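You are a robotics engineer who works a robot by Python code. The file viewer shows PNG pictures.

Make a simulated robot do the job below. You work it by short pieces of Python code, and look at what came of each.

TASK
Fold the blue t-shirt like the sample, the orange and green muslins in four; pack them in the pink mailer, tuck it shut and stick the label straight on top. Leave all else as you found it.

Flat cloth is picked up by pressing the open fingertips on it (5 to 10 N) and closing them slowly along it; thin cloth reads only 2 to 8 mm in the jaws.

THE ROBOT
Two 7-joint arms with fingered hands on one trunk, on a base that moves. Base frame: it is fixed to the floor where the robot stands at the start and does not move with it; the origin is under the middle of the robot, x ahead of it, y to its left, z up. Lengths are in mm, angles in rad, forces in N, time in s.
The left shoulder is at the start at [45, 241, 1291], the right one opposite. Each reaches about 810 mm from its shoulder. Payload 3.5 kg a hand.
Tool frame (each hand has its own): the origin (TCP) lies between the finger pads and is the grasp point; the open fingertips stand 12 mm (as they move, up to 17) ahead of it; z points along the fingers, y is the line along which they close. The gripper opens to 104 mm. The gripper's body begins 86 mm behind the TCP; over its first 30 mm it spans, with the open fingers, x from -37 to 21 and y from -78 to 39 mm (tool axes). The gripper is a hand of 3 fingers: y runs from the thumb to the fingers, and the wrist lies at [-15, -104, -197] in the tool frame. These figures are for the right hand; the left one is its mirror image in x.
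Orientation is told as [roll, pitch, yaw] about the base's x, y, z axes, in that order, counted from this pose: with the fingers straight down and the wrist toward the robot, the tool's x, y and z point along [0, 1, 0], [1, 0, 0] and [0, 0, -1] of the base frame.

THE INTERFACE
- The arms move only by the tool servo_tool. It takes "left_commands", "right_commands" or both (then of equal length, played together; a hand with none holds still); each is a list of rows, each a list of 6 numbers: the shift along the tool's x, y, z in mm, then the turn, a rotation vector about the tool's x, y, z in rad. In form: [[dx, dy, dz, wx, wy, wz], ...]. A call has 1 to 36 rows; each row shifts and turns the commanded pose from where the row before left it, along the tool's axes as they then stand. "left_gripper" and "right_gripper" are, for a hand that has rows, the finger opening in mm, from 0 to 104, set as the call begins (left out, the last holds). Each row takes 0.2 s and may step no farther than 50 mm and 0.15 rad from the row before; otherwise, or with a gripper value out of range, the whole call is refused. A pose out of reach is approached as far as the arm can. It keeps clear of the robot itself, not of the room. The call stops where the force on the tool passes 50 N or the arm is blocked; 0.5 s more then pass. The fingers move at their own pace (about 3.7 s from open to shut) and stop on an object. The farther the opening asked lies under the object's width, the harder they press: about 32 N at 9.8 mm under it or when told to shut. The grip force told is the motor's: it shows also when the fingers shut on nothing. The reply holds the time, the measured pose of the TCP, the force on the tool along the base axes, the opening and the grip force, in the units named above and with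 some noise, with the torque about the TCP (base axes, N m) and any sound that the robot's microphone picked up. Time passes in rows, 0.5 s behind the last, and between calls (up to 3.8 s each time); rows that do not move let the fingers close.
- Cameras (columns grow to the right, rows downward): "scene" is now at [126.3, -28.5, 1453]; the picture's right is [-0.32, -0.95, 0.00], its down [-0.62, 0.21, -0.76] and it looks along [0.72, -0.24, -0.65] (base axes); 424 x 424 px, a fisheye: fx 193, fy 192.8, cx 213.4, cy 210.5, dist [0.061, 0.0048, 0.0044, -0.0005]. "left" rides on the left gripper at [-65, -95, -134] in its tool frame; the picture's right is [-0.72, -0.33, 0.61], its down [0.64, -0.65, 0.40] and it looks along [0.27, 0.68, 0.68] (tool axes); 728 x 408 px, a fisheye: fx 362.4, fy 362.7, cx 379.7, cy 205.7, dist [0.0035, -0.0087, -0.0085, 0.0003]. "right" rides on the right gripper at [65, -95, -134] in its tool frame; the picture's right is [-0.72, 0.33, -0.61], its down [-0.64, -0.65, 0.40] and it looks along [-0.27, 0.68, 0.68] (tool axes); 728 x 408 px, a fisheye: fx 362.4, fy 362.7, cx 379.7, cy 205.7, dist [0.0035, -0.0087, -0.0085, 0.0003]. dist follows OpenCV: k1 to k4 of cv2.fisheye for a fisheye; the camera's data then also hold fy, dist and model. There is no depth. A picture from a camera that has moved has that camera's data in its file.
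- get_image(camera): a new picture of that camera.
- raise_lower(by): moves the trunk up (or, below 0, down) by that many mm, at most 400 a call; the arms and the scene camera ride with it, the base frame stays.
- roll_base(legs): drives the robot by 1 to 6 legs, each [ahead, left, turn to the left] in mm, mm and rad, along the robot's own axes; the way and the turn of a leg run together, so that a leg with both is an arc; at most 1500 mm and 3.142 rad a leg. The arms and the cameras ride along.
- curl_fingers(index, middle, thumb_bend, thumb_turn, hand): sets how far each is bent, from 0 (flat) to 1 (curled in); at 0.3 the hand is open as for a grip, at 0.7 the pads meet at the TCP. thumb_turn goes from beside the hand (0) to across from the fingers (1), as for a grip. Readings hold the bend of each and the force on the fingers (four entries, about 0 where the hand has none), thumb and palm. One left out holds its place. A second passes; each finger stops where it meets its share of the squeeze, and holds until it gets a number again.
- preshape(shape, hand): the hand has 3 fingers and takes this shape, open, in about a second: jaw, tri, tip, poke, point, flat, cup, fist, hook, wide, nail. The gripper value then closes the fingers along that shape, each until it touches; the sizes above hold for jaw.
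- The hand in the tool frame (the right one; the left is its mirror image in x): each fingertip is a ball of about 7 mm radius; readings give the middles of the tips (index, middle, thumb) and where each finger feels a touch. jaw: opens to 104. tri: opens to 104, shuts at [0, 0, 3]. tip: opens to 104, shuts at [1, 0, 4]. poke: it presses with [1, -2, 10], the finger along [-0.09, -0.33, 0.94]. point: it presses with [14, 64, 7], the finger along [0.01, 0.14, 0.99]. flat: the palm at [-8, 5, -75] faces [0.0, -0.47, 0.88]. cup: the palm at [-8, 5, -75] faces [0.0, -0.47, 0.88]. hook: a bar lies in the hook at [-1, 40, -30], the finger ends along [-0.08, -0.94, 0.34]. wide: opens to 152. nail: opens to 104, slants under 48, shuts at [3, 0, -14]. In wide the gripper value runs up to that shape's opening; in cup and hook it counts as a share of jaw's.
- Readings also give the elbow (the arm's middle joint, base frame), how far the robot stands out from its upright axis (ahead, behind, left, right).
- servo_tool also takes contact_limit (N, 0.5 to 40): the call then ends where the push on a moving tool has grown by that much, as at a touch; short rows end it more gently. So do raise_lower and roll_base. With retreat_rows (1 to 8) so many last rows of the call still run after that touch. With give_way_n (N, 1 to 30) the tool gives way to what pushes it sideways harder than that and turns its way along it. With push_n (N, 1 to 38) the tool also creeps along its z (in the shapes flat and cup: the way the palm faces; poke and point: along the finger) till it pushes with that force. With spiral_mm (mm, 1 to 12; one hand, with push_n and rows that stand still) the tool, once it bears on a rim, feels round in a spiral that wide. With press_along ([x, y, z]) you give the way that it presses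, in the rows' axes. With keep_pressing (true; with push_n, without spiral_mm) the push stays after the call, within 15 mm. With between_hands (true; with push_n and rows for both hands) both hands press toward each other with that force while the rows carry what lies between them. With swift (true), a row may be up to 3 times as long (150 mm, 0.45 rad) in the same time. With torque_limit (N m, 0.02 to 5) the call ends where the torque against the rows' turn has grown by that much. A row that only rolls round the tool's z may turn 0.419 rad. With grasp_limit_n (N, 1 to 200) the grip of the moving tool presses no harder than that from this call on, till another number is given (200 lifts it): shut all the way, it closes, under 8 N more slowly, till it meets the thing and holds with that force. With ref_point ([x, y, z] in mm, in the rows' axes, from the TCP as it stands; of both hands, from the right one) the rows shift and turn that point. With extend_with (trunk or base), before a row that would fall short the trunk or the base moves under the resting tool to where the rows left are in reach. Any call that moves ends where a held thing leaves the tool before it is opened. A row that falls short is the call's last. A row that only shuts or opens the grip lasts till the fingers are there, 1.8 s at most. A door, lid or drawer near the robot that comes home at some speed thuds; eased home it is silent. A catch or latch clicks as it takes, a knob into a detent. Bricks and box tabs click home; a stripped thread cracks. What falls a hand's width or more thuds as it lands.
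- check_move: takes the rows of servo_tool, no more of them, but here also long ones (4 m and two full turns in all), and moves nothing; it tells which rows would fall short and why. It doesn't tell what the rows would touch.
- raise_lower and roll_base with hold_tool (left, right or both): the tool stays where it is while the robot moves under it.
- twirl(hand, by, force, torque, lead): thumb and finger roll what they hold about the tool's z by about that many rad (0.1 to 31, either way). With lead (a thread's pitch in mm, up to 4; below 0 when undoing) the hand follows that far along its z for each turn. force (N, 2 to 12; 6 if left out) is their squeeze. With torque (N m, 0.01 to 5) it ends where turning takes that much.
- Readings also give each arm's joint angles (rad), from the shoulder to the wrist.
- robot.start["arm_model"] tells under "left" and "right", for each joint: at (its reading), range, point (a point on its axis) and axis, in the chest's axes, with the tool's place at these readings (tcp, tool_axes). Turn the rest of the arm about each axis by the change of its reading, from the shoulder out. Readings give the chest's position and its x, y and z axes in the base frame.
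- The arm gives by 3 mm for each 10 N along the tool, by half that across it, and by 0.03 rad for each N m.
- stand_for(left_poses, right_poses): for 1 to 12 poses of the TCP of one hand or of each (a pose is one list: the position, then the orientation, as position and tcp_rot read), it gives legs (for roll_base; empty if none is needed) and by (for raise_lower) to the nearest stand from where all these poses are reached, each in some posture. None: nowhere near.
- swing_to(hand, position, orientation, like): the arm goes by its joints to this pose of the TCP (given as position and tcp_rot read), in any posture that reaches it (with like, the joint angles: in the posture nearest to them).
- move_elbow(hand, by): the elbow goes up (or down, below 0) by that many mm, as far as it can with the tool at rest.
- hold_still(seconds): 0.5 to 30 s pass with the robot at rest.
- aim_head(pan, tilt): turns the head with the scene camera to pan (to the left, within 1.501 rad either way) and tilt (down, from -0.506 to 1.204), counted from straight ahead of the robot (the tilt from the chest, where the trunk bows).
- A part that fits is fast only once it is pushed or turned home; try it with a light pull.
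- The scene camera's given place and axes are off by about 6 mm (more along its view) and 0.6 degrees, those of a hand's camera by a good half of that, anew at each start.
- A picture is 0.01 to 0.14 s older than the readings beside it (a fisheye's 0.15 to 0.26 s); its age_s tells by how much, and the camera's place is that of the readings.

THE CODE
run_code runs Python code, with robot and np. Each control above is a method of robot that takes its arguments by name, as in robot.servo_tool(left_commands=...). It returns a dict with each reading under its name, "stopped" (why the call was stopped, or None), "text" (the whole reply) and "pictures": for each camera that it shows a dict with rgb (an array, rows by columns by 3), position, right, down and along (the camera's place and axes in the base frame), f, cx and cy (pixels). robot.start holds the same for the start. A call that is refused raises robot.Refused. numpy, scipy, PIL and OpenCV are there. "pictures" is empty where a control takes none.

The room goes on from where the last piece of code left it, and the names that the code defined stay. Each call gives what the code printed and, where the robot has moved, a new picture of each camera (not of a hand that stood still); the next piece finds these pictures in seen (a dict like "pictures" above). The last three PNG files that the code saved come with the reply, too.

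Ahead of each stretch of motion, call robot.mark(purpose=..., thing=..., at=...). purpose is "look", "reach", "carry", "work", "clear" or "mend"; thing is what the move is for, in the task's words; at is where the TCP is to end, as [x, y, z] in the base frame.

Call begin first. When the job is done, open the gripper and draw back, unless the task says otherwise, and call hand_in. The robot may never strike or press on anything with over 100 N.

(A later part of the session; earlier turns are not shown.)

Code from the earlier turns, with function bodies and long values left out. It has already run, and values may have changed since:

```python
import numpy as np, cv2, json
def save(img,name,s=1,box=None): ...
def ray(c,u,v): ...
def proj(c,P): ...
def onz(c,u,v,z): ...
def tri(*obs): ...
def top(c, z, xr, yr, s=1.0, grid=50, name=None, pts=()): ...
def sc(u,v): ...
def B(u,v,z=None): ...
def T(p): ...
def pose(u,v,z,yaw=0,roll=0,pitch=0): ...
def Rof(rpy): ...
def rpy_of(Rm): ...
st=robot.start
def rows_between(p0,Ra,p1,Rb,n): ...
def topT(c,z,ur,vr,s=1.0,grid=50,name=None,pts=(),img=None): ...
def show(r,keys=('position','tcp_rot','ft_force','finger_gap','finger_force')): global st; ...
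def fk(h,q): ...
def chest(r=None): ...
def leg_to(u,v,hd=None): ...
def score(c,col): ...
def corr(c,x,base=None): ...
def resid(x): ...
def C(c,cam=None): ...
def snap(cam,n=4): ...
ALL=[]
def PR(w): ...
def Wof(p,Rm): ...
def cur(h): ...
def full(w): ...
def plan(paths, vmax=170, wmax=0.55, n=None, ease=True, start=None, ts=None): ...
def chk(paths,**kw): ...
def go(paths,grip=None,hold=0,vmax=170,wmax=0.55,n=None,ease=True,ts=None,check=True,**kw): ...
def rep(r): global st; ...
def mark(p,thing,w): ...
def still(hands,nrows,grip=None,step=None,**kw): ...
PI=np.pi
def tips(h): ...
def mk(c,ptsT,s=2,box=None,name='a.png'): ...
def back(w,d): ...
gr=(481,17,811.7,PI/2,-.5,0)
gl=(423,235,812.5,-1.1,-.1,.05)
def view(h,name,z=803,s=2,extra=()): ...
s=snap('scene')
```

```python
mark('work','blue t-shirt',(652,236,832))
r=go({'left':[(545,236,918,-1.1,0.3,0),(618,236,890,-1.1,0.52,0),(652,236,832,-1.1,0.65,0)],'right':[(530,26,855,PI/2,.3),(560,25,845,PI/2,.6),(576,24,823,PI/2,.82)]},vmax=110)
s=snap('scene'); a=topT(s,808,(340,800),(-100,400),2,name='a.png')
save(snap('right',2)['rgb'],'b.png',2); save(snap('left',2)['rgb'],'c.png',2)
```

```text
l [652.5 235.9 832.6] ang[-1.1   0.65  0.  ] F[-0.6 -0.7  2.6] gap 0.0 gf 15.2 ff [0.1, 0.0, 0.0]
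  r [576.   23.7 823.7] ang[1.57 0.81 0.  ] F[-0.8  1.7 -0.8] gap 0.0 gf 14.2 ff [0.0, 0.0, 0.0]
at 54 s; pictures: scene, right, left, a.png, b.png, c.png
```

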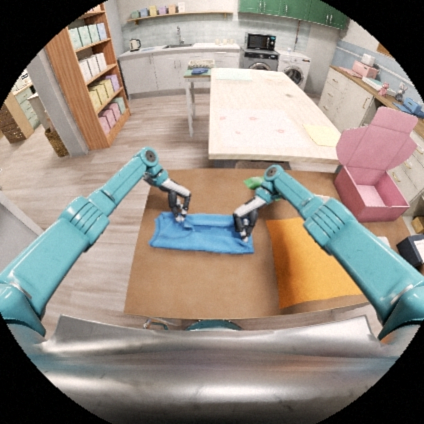

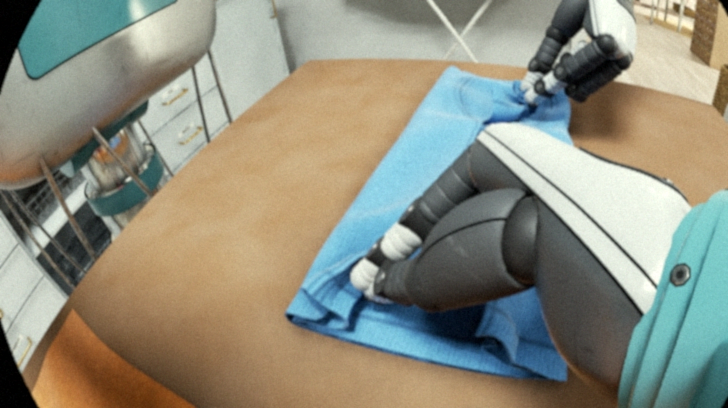

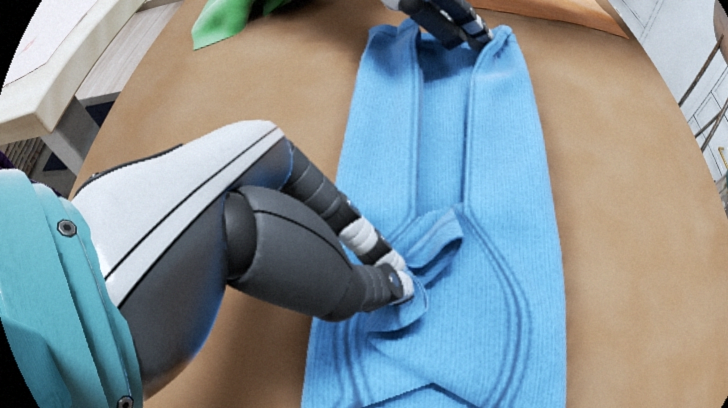

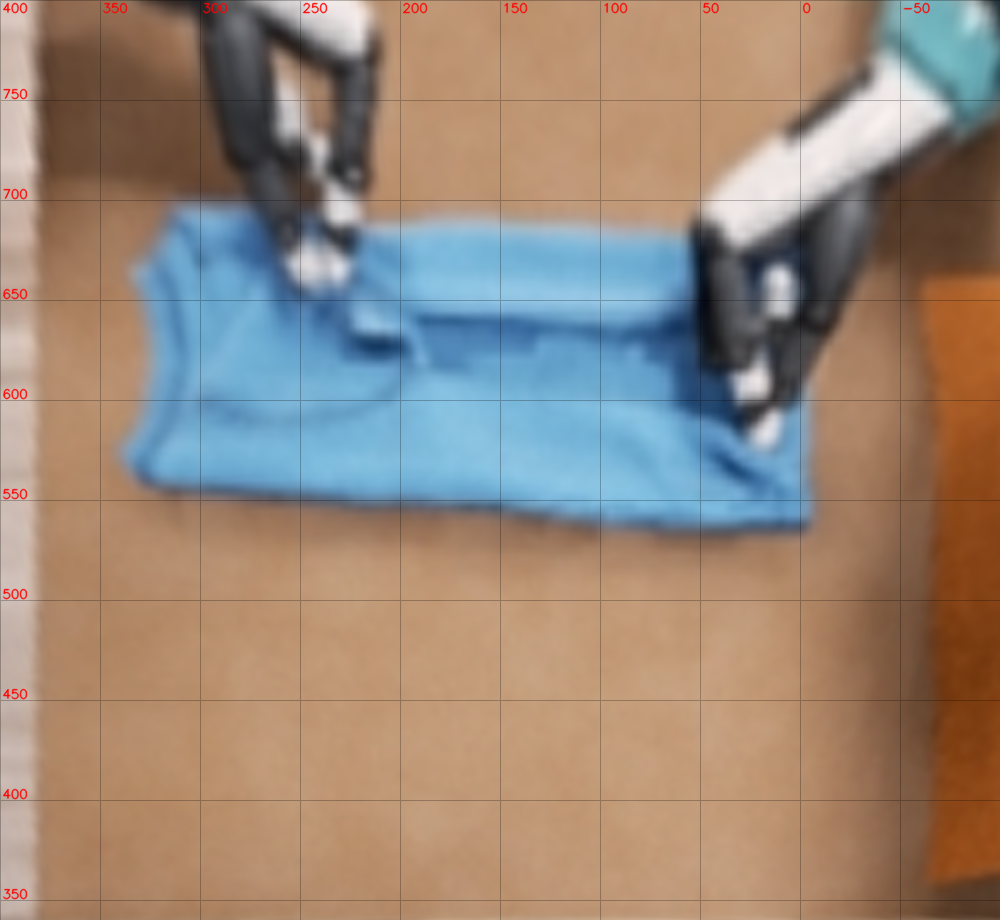

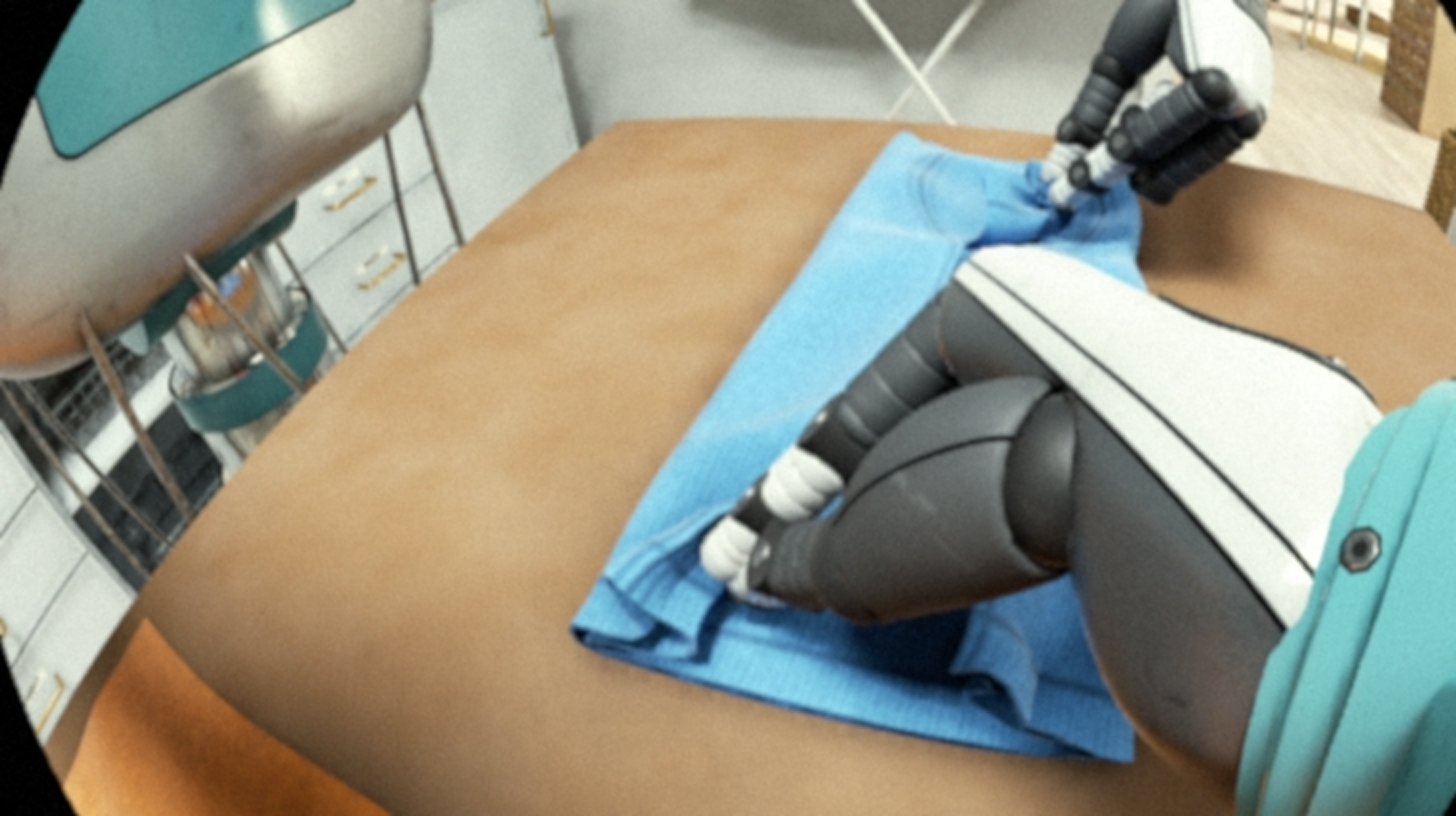

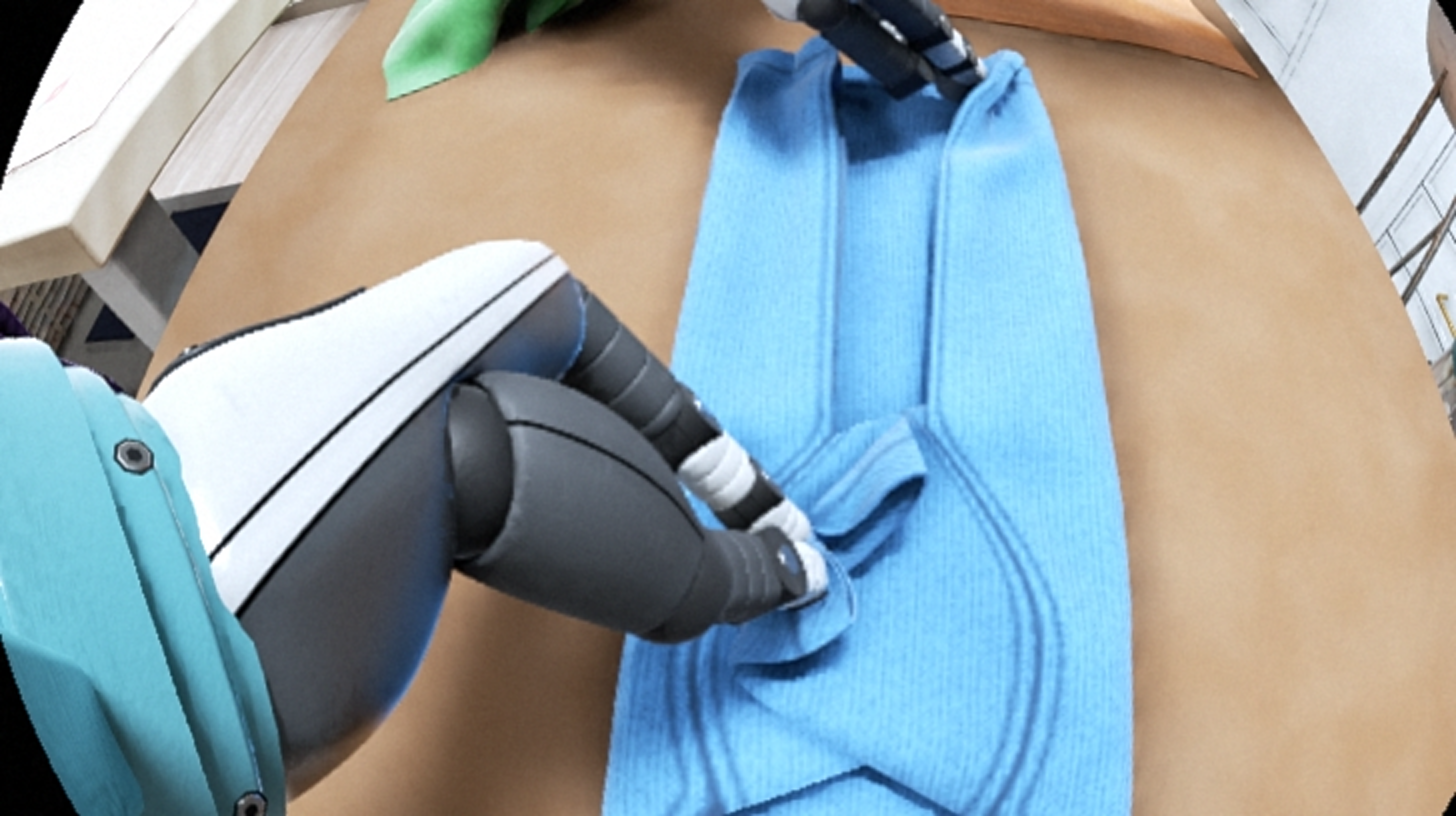

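```python
mark('work','blue t-shirt',(638,236,832))
r=go({'left':[(638,236,834,-1.1,0.72,0)],'right':[(570,24,824,PI/2,.85)]},vmax=40,n=3)
mark('clear','blue t-shirt',(660,240,875))
r=still(['left','right'],3,grip={'left':24,'right':24})
r=go({'left':[(648,237,848,-1.1,0.6,0),(640,270,895,-1.3,0.1,0)],'right':[(582,24,838,PI/2,.7),(570,70,895,PI/2,.15)]},vmax=150,wmax=.7)
s=snap('scene'); a=topT(s,808,(440,800),(-100,400),2,name='a.png')
save(snap('right',2)['rgb'],'b.png',2); save(snap('left',2)['rgb'],'c.png',2)
```

```text
l [637.7 236.  834.2] ang[-1.11  0.72 -0.  ] F[-0.6 -1.   2.3] gap 0.0 gf 15.2 ff [0.0, 0.0, 0.0]
  r [570.2  24.1 823.7] ang[ 1.57  0.85 -0.  ] F[-0.7  2.  -0.6] gap 0.0 gf 6.3 ff [0.0, 0.0, 0.0]
  l [637.7 236.  833.9] ang[-1.1   0.72 -0.  ] F[-0.8 -1.1  2.2] gap 25.5 gf 0.1 ff [0.0, 0.0, 0.0]
  r [570.1  24.4 823.7] ang[ 1.57  0.85 -0.  ] F[-0.6  2.  -0.6] gap 23.6 gf 0.0 ff [0.0, 0.0, 0.0]
  l [639.7 269.5 895.2] ang[-1.3  0.1 -0. ] F[0.5 0.2 0.3] gap 25.5 gf 0.0 ff [0.1, 0.0, 0.1]
  r [570.   70.1 895.7] ang[ 1.57  0.15 -0.  ] F[-0.1  0.5 -0.4] gap 23.6 gf 0.1 ff [0.1, 0.0, 0.0]
at 59 s; pictures: scene, right, left, a.png, b.png, c.png
```

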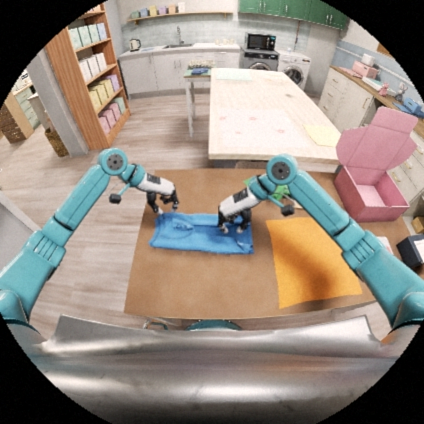

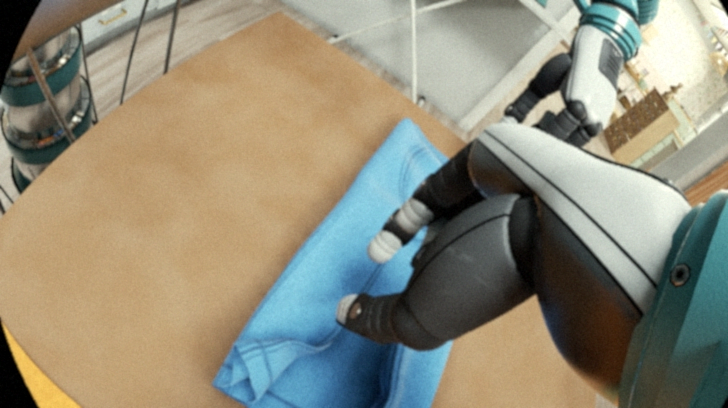

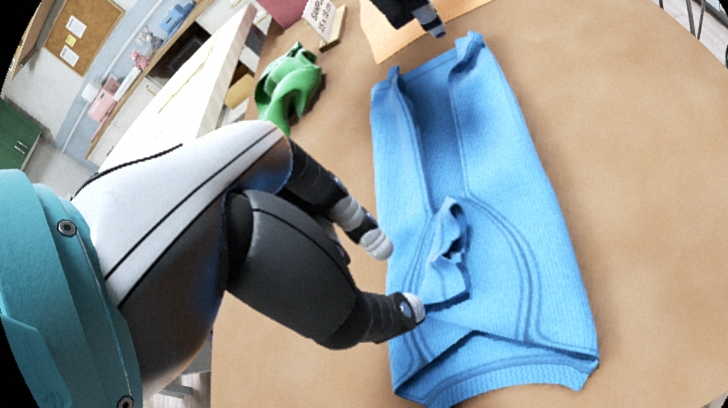

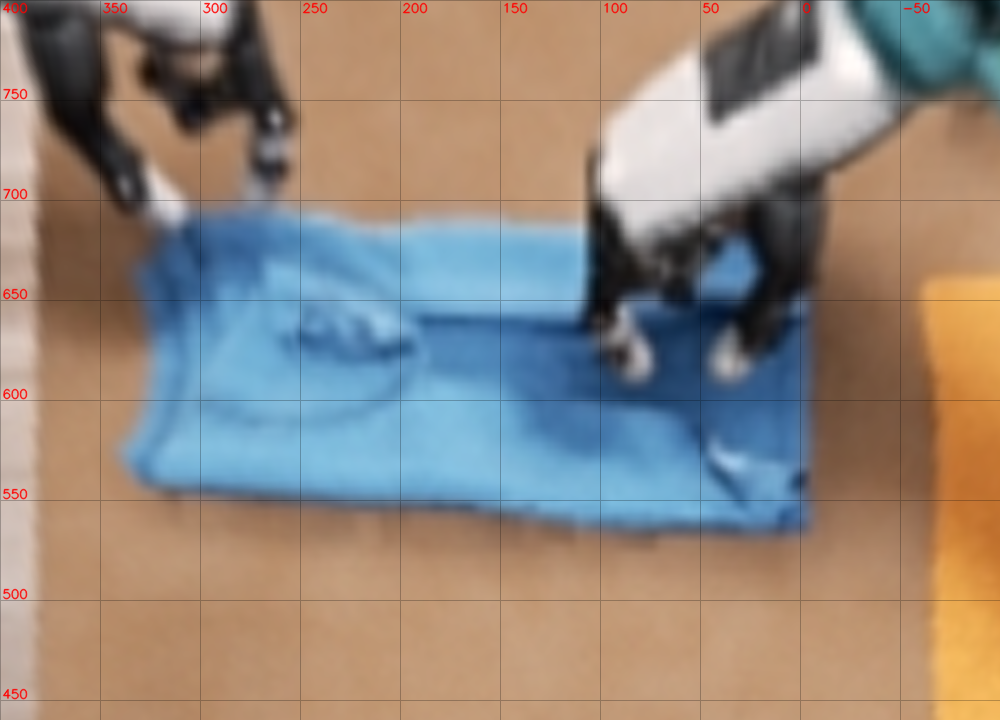

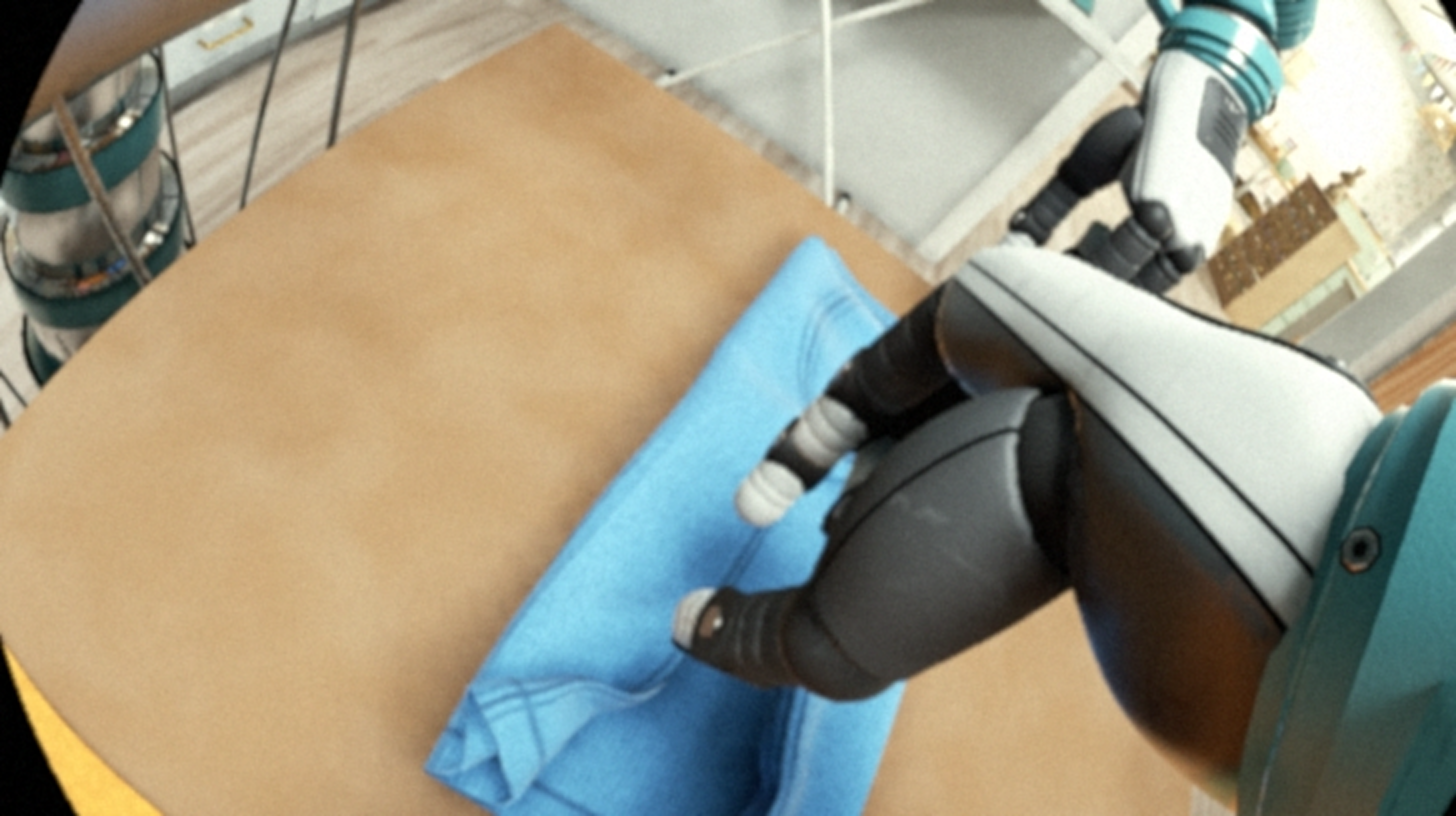

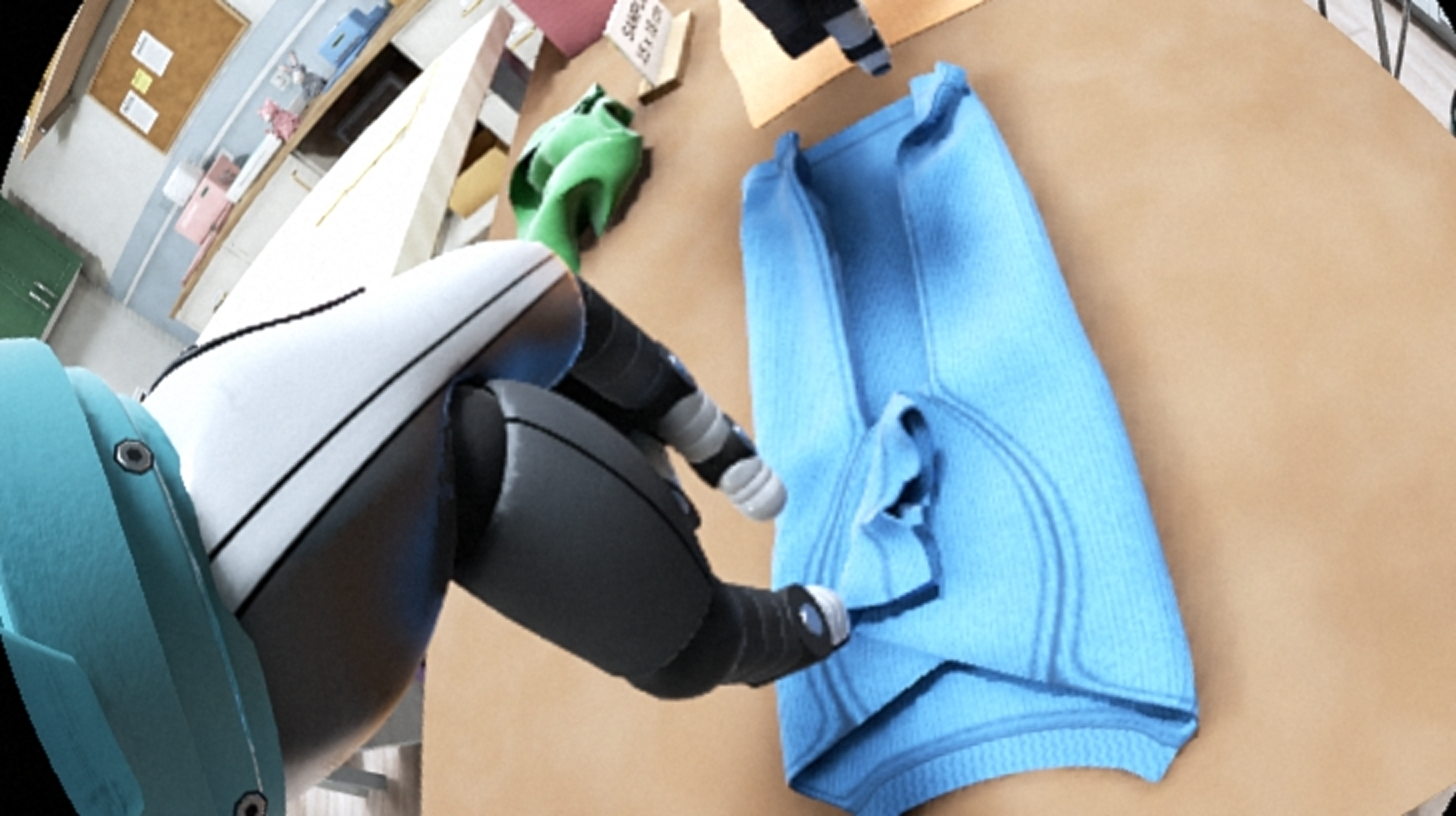

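```python
la,lb=C(ALL[-4]),C(ALL[-1]); print(la['cam'],lb['cam'])
for nm,a,b in [('cross',(868,765),(948,662)),('armpit near',(930,420),(933,388)),('hem corner far',(742,55),(746,180)),('green corner',(388,99),None)]:
    if b: X,e=tri((la,a[0]/2,a[1]/2),(lb,b[0]/2,b[1]/2)); print(nm,T(X).round(1),e)
topT(lb,807,(520,730),(150,370),4,grid=25,name='a.png')
Lp=[(682,314,840,-PI/2),(682,314,813,-PI/2),(680,370,900,-PI/2),(678,420,960,-PI/2),(678,350,968,-PI/2,0,.1),(678,250,925,-PI/2,0,.3),(678,200,835,-PI/2,0,.4)]
Rp=[(568,326,840,PI/2),(568,326,813,PI/2),(566,380,900,PI/2),(564,430,960,PI/2),(564,345,968,PI/2,0,.1),(564,240,925,PI/2,0,.3),(564,190,835,PI/2,0,.4)]
chk({'left':Lp,'right':Rp})
```

```text
left left
cross [628.3 288.7 812.9] [0.3 0.3]
armpit near [608.3 189.7 814.3] [0.6 0.6]
hem corner far [675.6 -11.3 803.3] [0.8 0.8]
left 27 every row is in reach
right 27 right hand would fall short: row 15, 16 (row 15: joint 2 at its end (1 is at the shoulder); short by 33.0 mm and 0.0 rad; another posture of the arm reaches the last pose; with extend_with the robot looks for a place from which the rows are in reach)
at 59 s; pictures: scene, a.png
```

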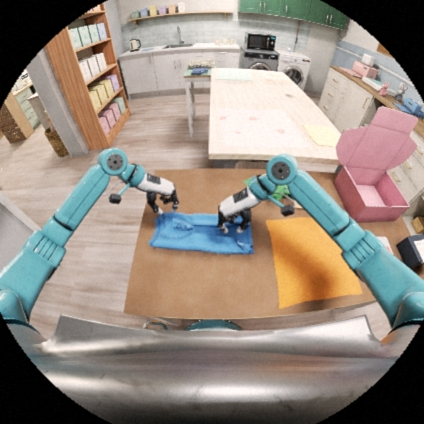

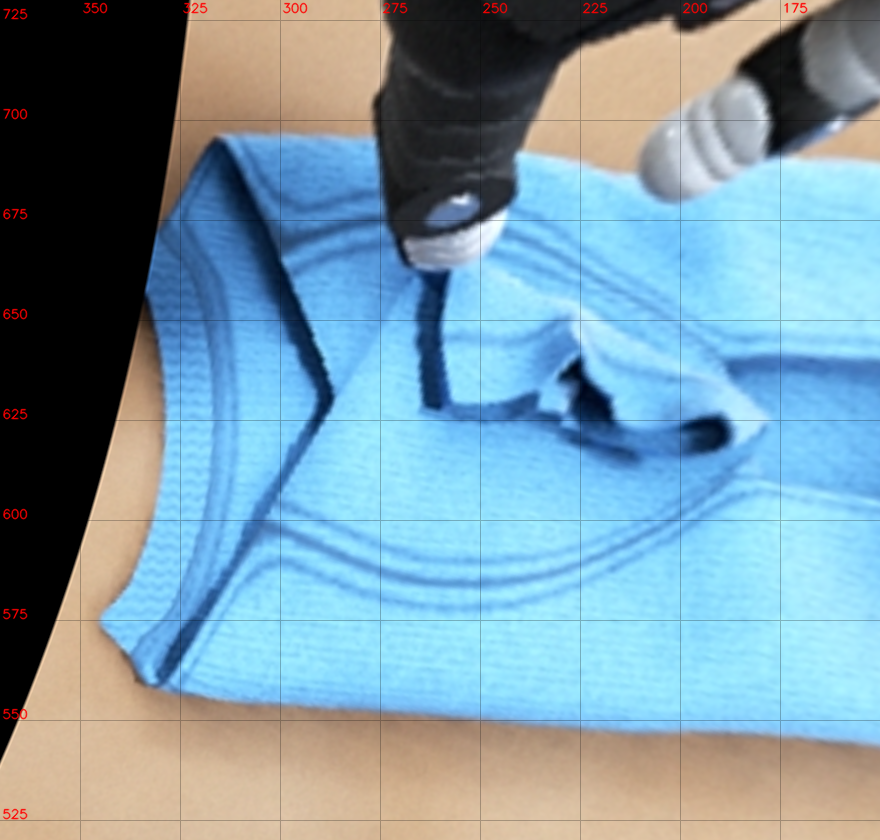

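```python
Lp=[(682,314,840,-PI/2),(682,314,813,-PI/2),(680,355,900,-PI/2),(678,380,1000,-PI/2),(678,345,968,-PI/2,0,.1),(678,250,925,-PI/2,0,.3),(678,200,835,-PI/2,0,.4)]
Rp=[(568,326,840,PI/2),(568,326,813,PI/2),(566,365,900,PI/2),(564,390,1000,PI/2),(564,355,968,PI/2,0,.1),(564,240,925,PI/2,0,.3),(564,190,835,PI/2,0,.4)]
chk({'left':Lp,'right':Rp})
mark('mend','blue t-shirt',(685,228,832))
r=go({'left':[(606,232,855,-PI/2,0),(608,228,829,-PI/2,0),(650,228,829,-PI/2,0),(688,228,831,-PI/2,0),(688,285,862,-PI/2,0)],
      'right':[(568,85,890,PI/2,.1),(566,90,888,PI/2,0),(565,95,885,PI/2,0),(565,105,880,PI/2,0),(565,150,870,PI/2,0)]},ts=[.7,.4,.55,.45,.6])
s=snap('scene'); a=topT(s,808,(440,800),(-100,400),2,name='a.png')
save(snap('right',2)['rgb'],'b.png',2); cl=snap('left',2); save(cl['rgb'],'c.png',2)
```

```text
left 26 every row is in reach
right 26 right hand would fall short: row 15, 16 (row 15: the arm would meet the other arm; short by 29.0 mm and 0.0 rad; another posture of the arm reaches the last pose; with extend_with the robot looks for a place from which the rows are in reach)
  l [688.1 285.9 862.4] ang[-1.57 -0.    0.  ] F[-0.3  1.   0.4] gap 25.5 gf 0.1 ff [0.1, 0.0, 0.0]
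  r [565.6 149.9 869.8] ang[1.57 0.   0.  ] F[ 0.1 -0.3  0. ] gap 23.6 gf 0.1 ff [0.0, 0.1, 0.0]
at 63 s; pictures: scene, right, left, a.png, b.png, c.png
```

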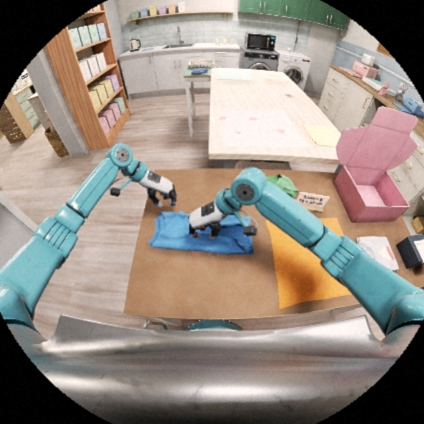

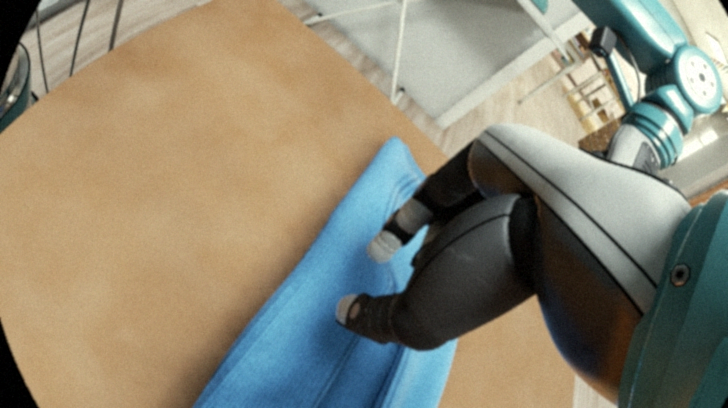

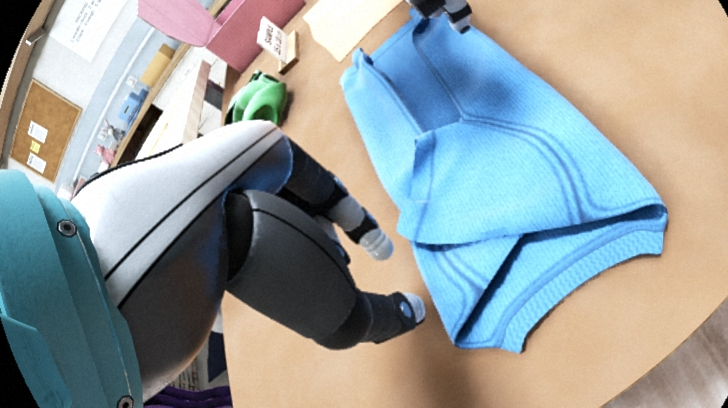

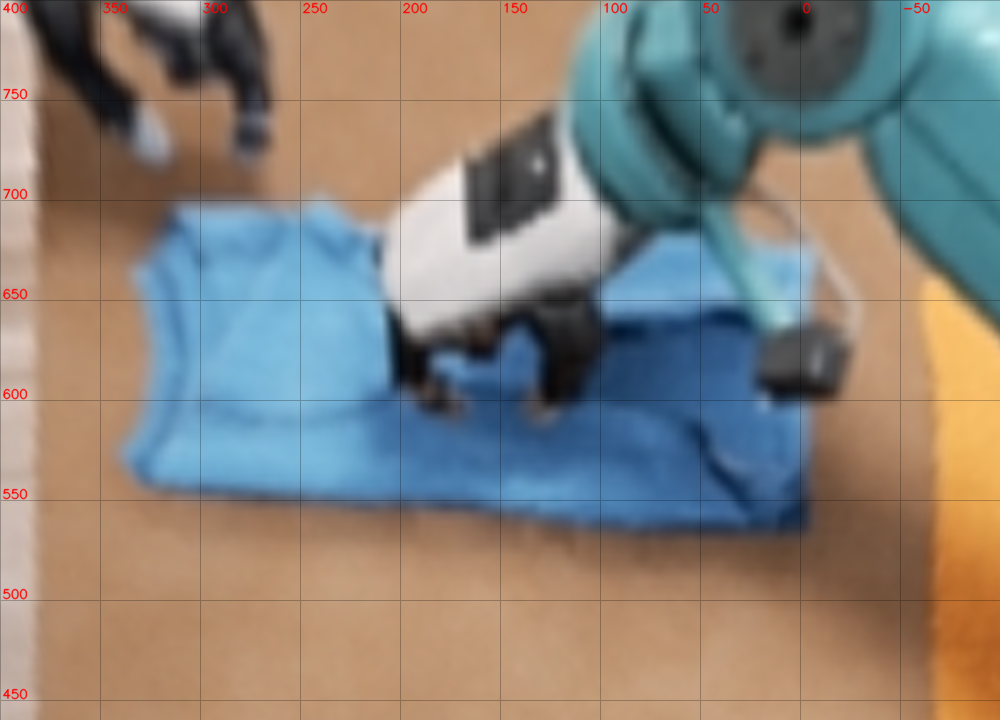

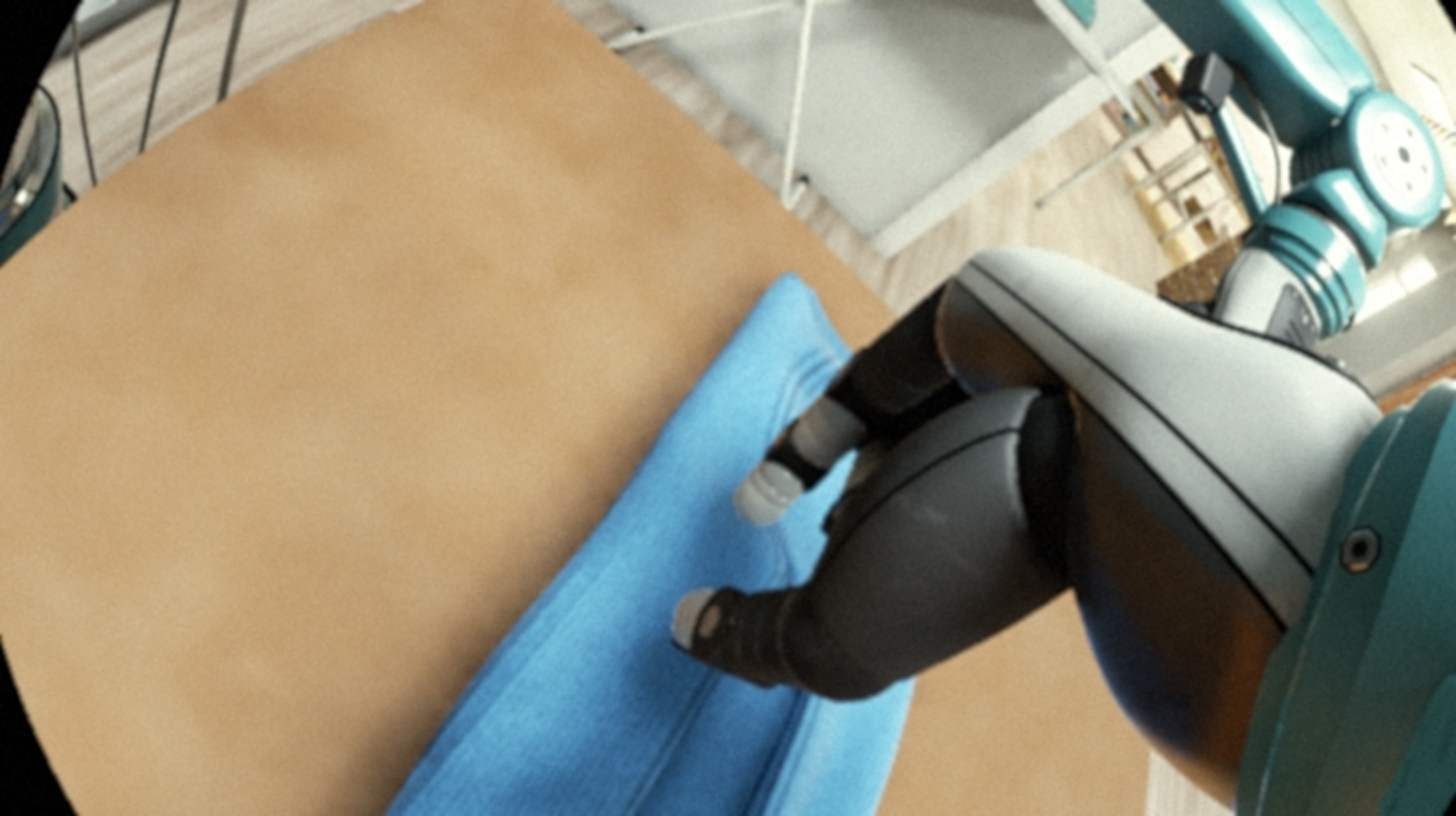

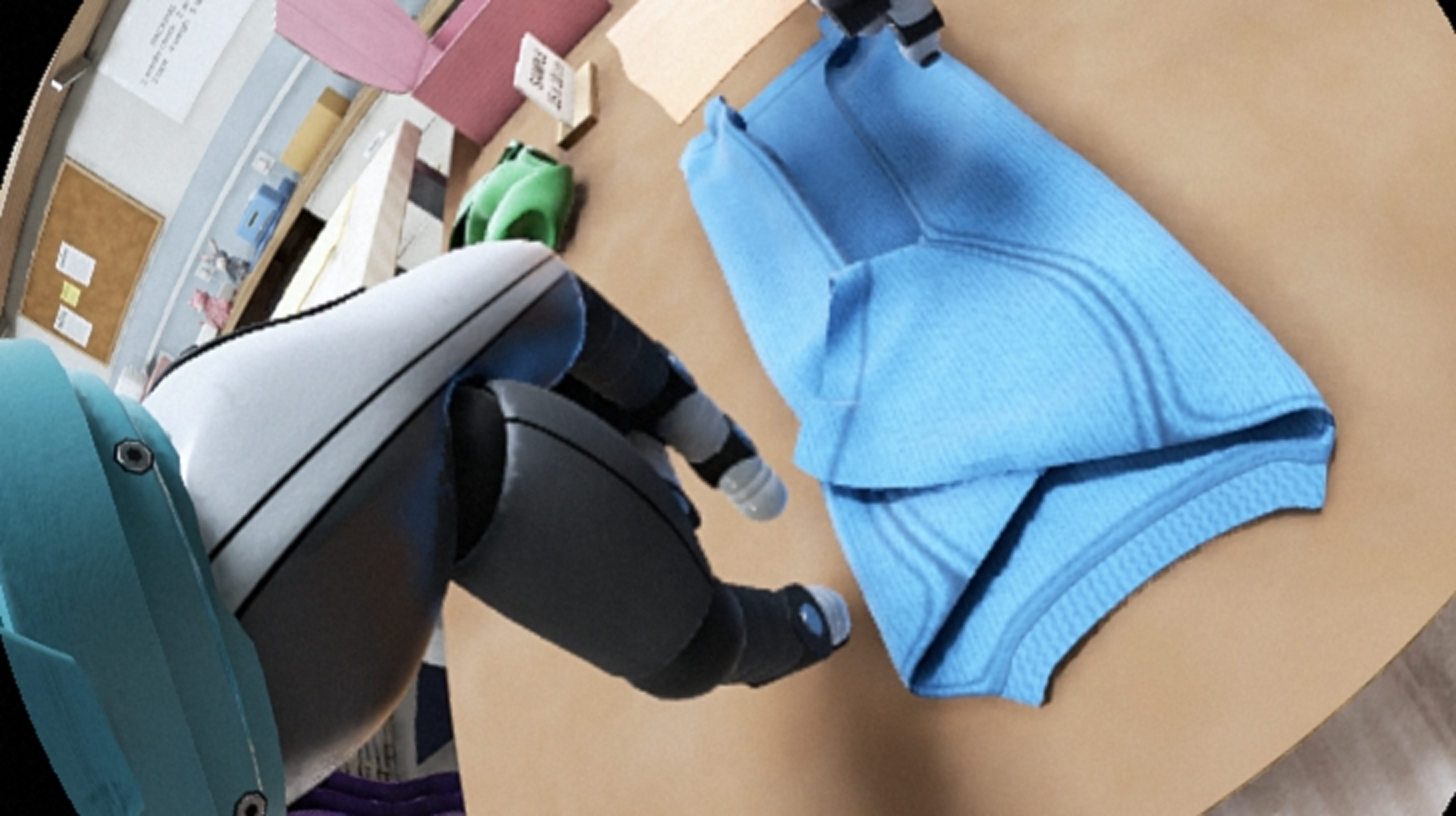

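```python
def chk2(paths,**kw):
    rows,pts=plan(paths,**kw)
    if len(next(iter(rows.values())))>36: rows,pts=plan(paths,**{**kw,'n':36})
    t=robot.check_move(**{h+'_commands':rows[h] for h in rows})['text']
    print(len(next(iter(rows.values()))),[l for l in t.split('\n') if 'fingertips' not in l]); return pts
topT(cl,805,(520,730),(200,380),4,grid=25,name='a.png')
for vv,zz,yr in[(390,1000,PI/2),(370,1020,PI/2),(390,1000,1.3)]:
    Lp=[(682,314,840,-PI/2),(682,314,813,-PI/2),(680,350,900,-PI/2),(678,vv-12,zz,-PI/2),(678,345,968,-PI/2,0,.0),(678,250,925,-PI/2,0,.2),(678,200,835,-PI/2,0,.3)]
    Rp=[(568,326,840,PI/2),(568,326,813,PI/2),(566,362,900,yr),(564,vv,zz,yr),(564,355,968,yr,0,.0),(564,240,925,PI/2,0,.2),(564,190,835,PI/2,0,.3)]
    chk2({'left':Lp,'right':Rp})
```

```text
22 ['every row is in reach']
23 ['every row is in reach']
22 ['every row is in reach']
at 63 s; pictures: scene, a.png
```

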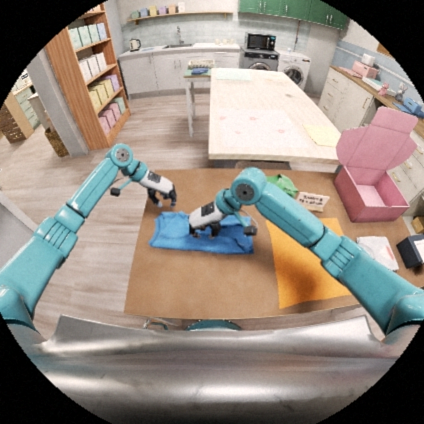

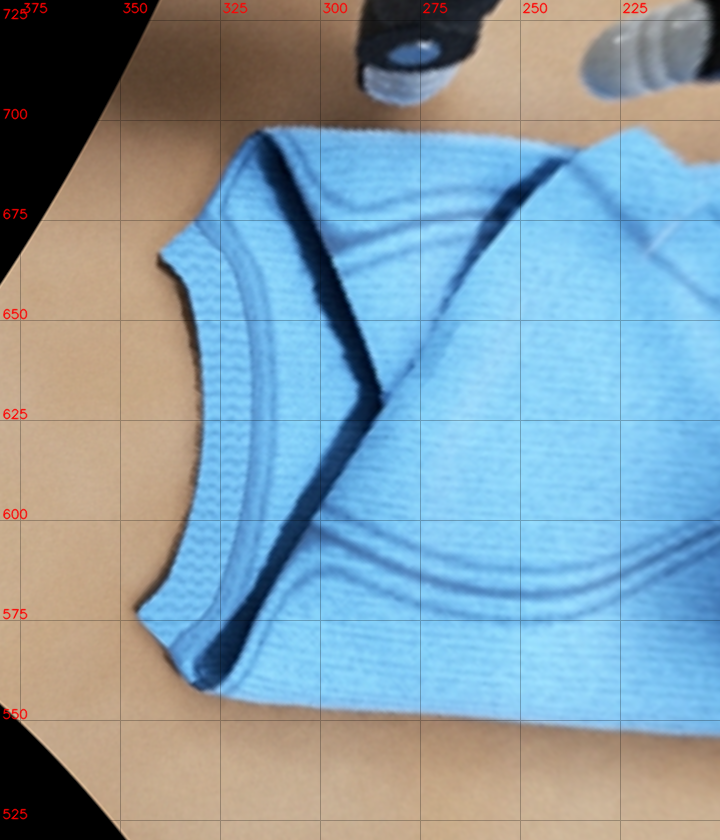

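```python
gl=(684,314,812.5,-PI/2,0,0); gr=(568,328,812.5,PI/2,0,0)
mark('reach','blue t-shirt',gl)
r=go({'left':[back(gl,38),back(gl,14)],'right':[(568,310,852,PI/2),back(gr,14)]},grip={'left':16,'right':16},vmax=150)
cl=view('left','a.png',805); cr=view('right','b.png',805)
```

```text
l [684.1 313.7 826.4] ang[-1.58 -0.    0.  ] F[-0.5  1.3  0.7] gap 15.6 gf 0.0 ff [0.0, 0.0, 0.0]
  r [567.2 328.1 826.2] ang[1.57 0.   0.  ] F[ 0.2  0.  -0.1] gap 16.7 gf 0.0 ff [0.0, 0.1, 0.1]
left lands [[684.3, 297.9, 805.0], [684.6, 329.0, 805.0]]
right lands [[567.2, 343.7, 805.0], [566.7, 312.5, 805.0]]
at 65 s; pictures: scene, right, left, a.png, b.png
```

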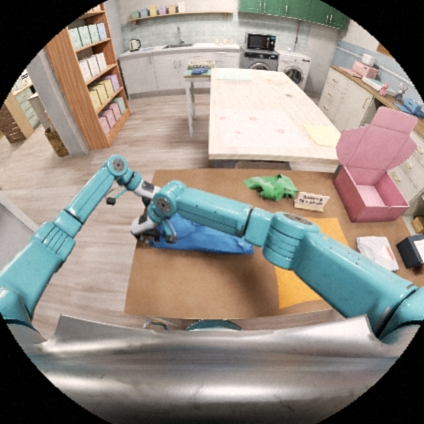

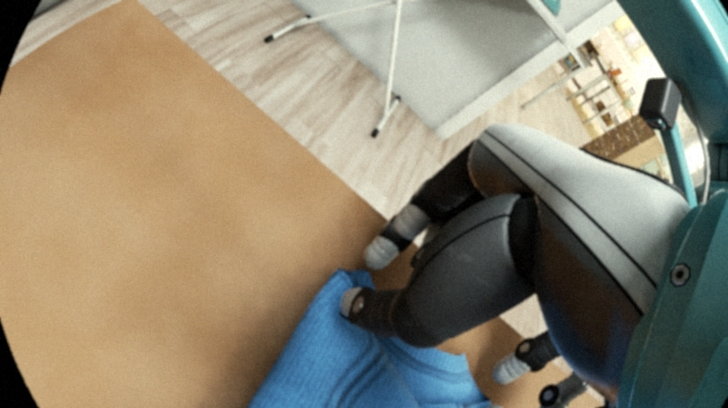

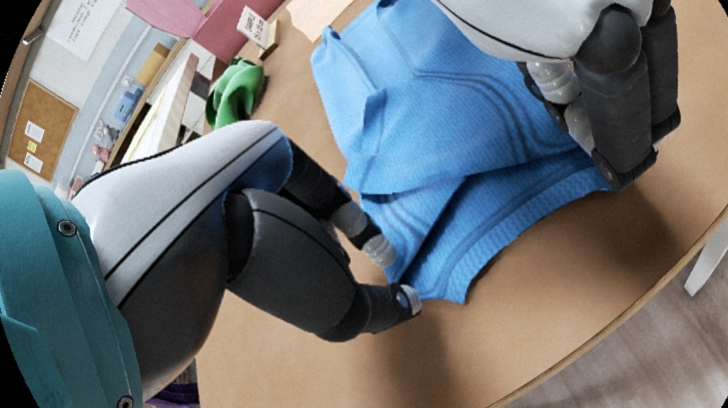

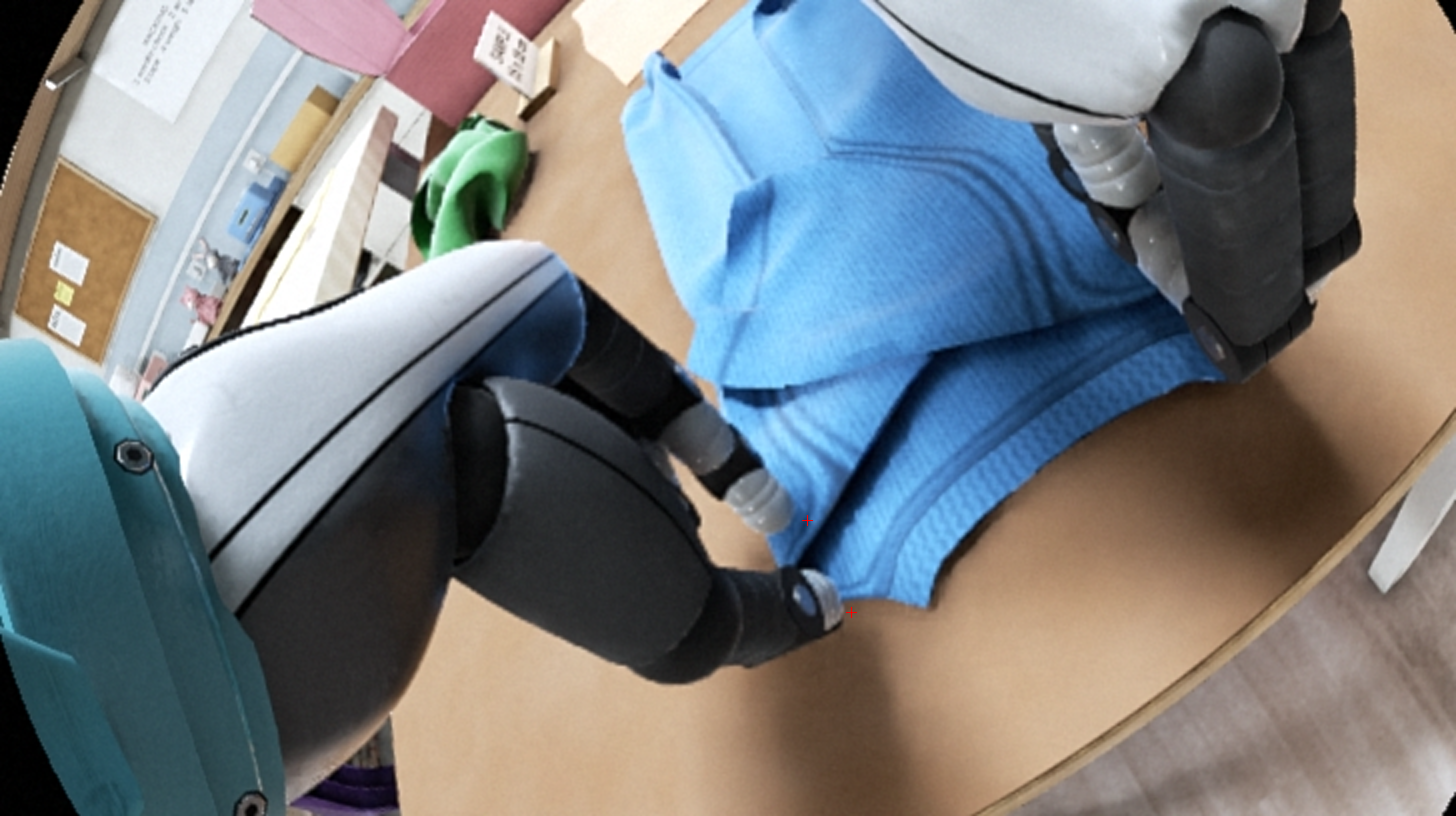

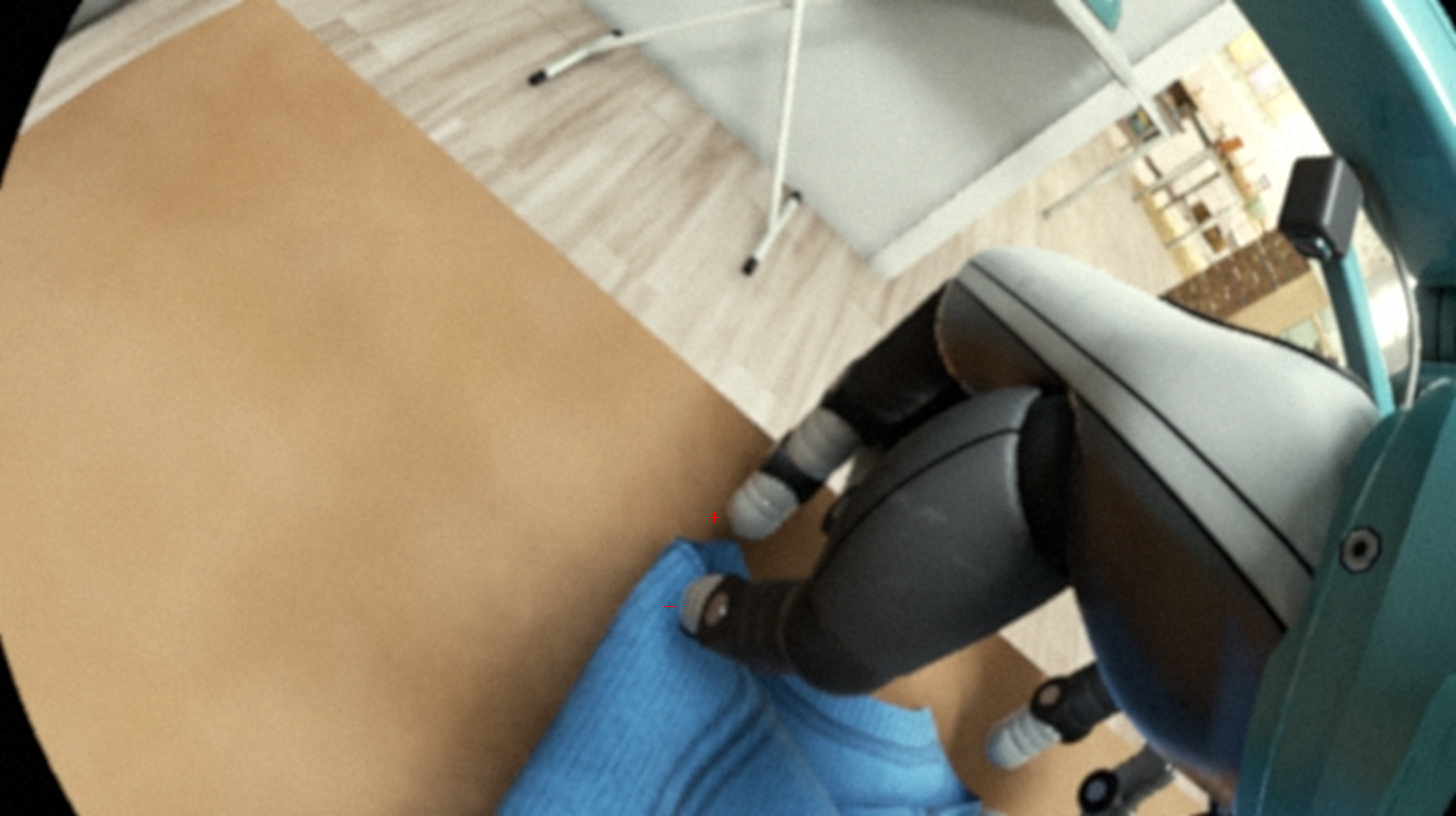

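```python
r=still(['left','right'],7,step={'right':[[-0.5,-1.2,2,0,0,0]]*2,'left':[[0,0,2,0,0,0]]*2},push_n=6)
r=still(['left','right'],6,grip={'left':0,'right':0},push_n=6,grasp_limit_n=20)
print(st['left_fingertips'],st['right_fingertips'])
mark('work','blue t-shirt',(682,335,870))
r=go({'left':[(684,318,835,-PI/2),(682,335,872,-PI/2)],'right':[(568,330,835,PI/2),(566,345,872,PI/2)]},vmax=90)
save(snap('right',2)['rgb'],'b.png',2); save(snap('left',2)['rgb'],'c.png',2)
```

```text
l [684.1 313.5 814.6] ang[-1.57 -0.   -0.  ] F[-0.8  1.2  7. ] gap 14.1 gf 0.1 ff [0.0, 0.1, 0.0]
  r [568.1 326.2 815.4] ang[ 1.57 -0.    0.  ] F[ 0.3 -0.9  7.1] gap 14.4 gf 0.0 ff [0.0, 0.0, 0.0]
  l [684.  312.5 813.6] ang[-1.57 -0.   -0.  ] F[-0.5 -0.4  6.6] gap 0.0 gf 20.2 ff [0.0, 0.0, 0.1]
  r [568.1 326.  814.8] ang[ 1.57 -0.    0.  ] F[-1.  -1.2  7. ] gap 0.0 gf 20.0 ff [0.0, 0.1, 0.1]
[[-2.7, 1.7, 3.9], [9.5, -1.8, -57.9], [4.3, -3.1, 3.6]] [[1.8, 1.0, 2.2], [-8.5, -2.0, -56.7], [-4.7, -4.3, 3.9]]
  l [681.9 336.9 868.7] ang[-1.57  0.01  0.  ] F[-0.6  0.3 -0.1] gap 0.0 gf 2.7 ff [0.0, 0.1, 0.0]
  r [566.3 344.7 868.5] ang[ 1.57 -0.    0.  ] F[ 0.1  0.1 -0.1] gap 0.0 gf 3.0 ff [0.0, 0.0, 0.0]
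at 72 s; pictures: scene, right, left, b.png, c.png
```

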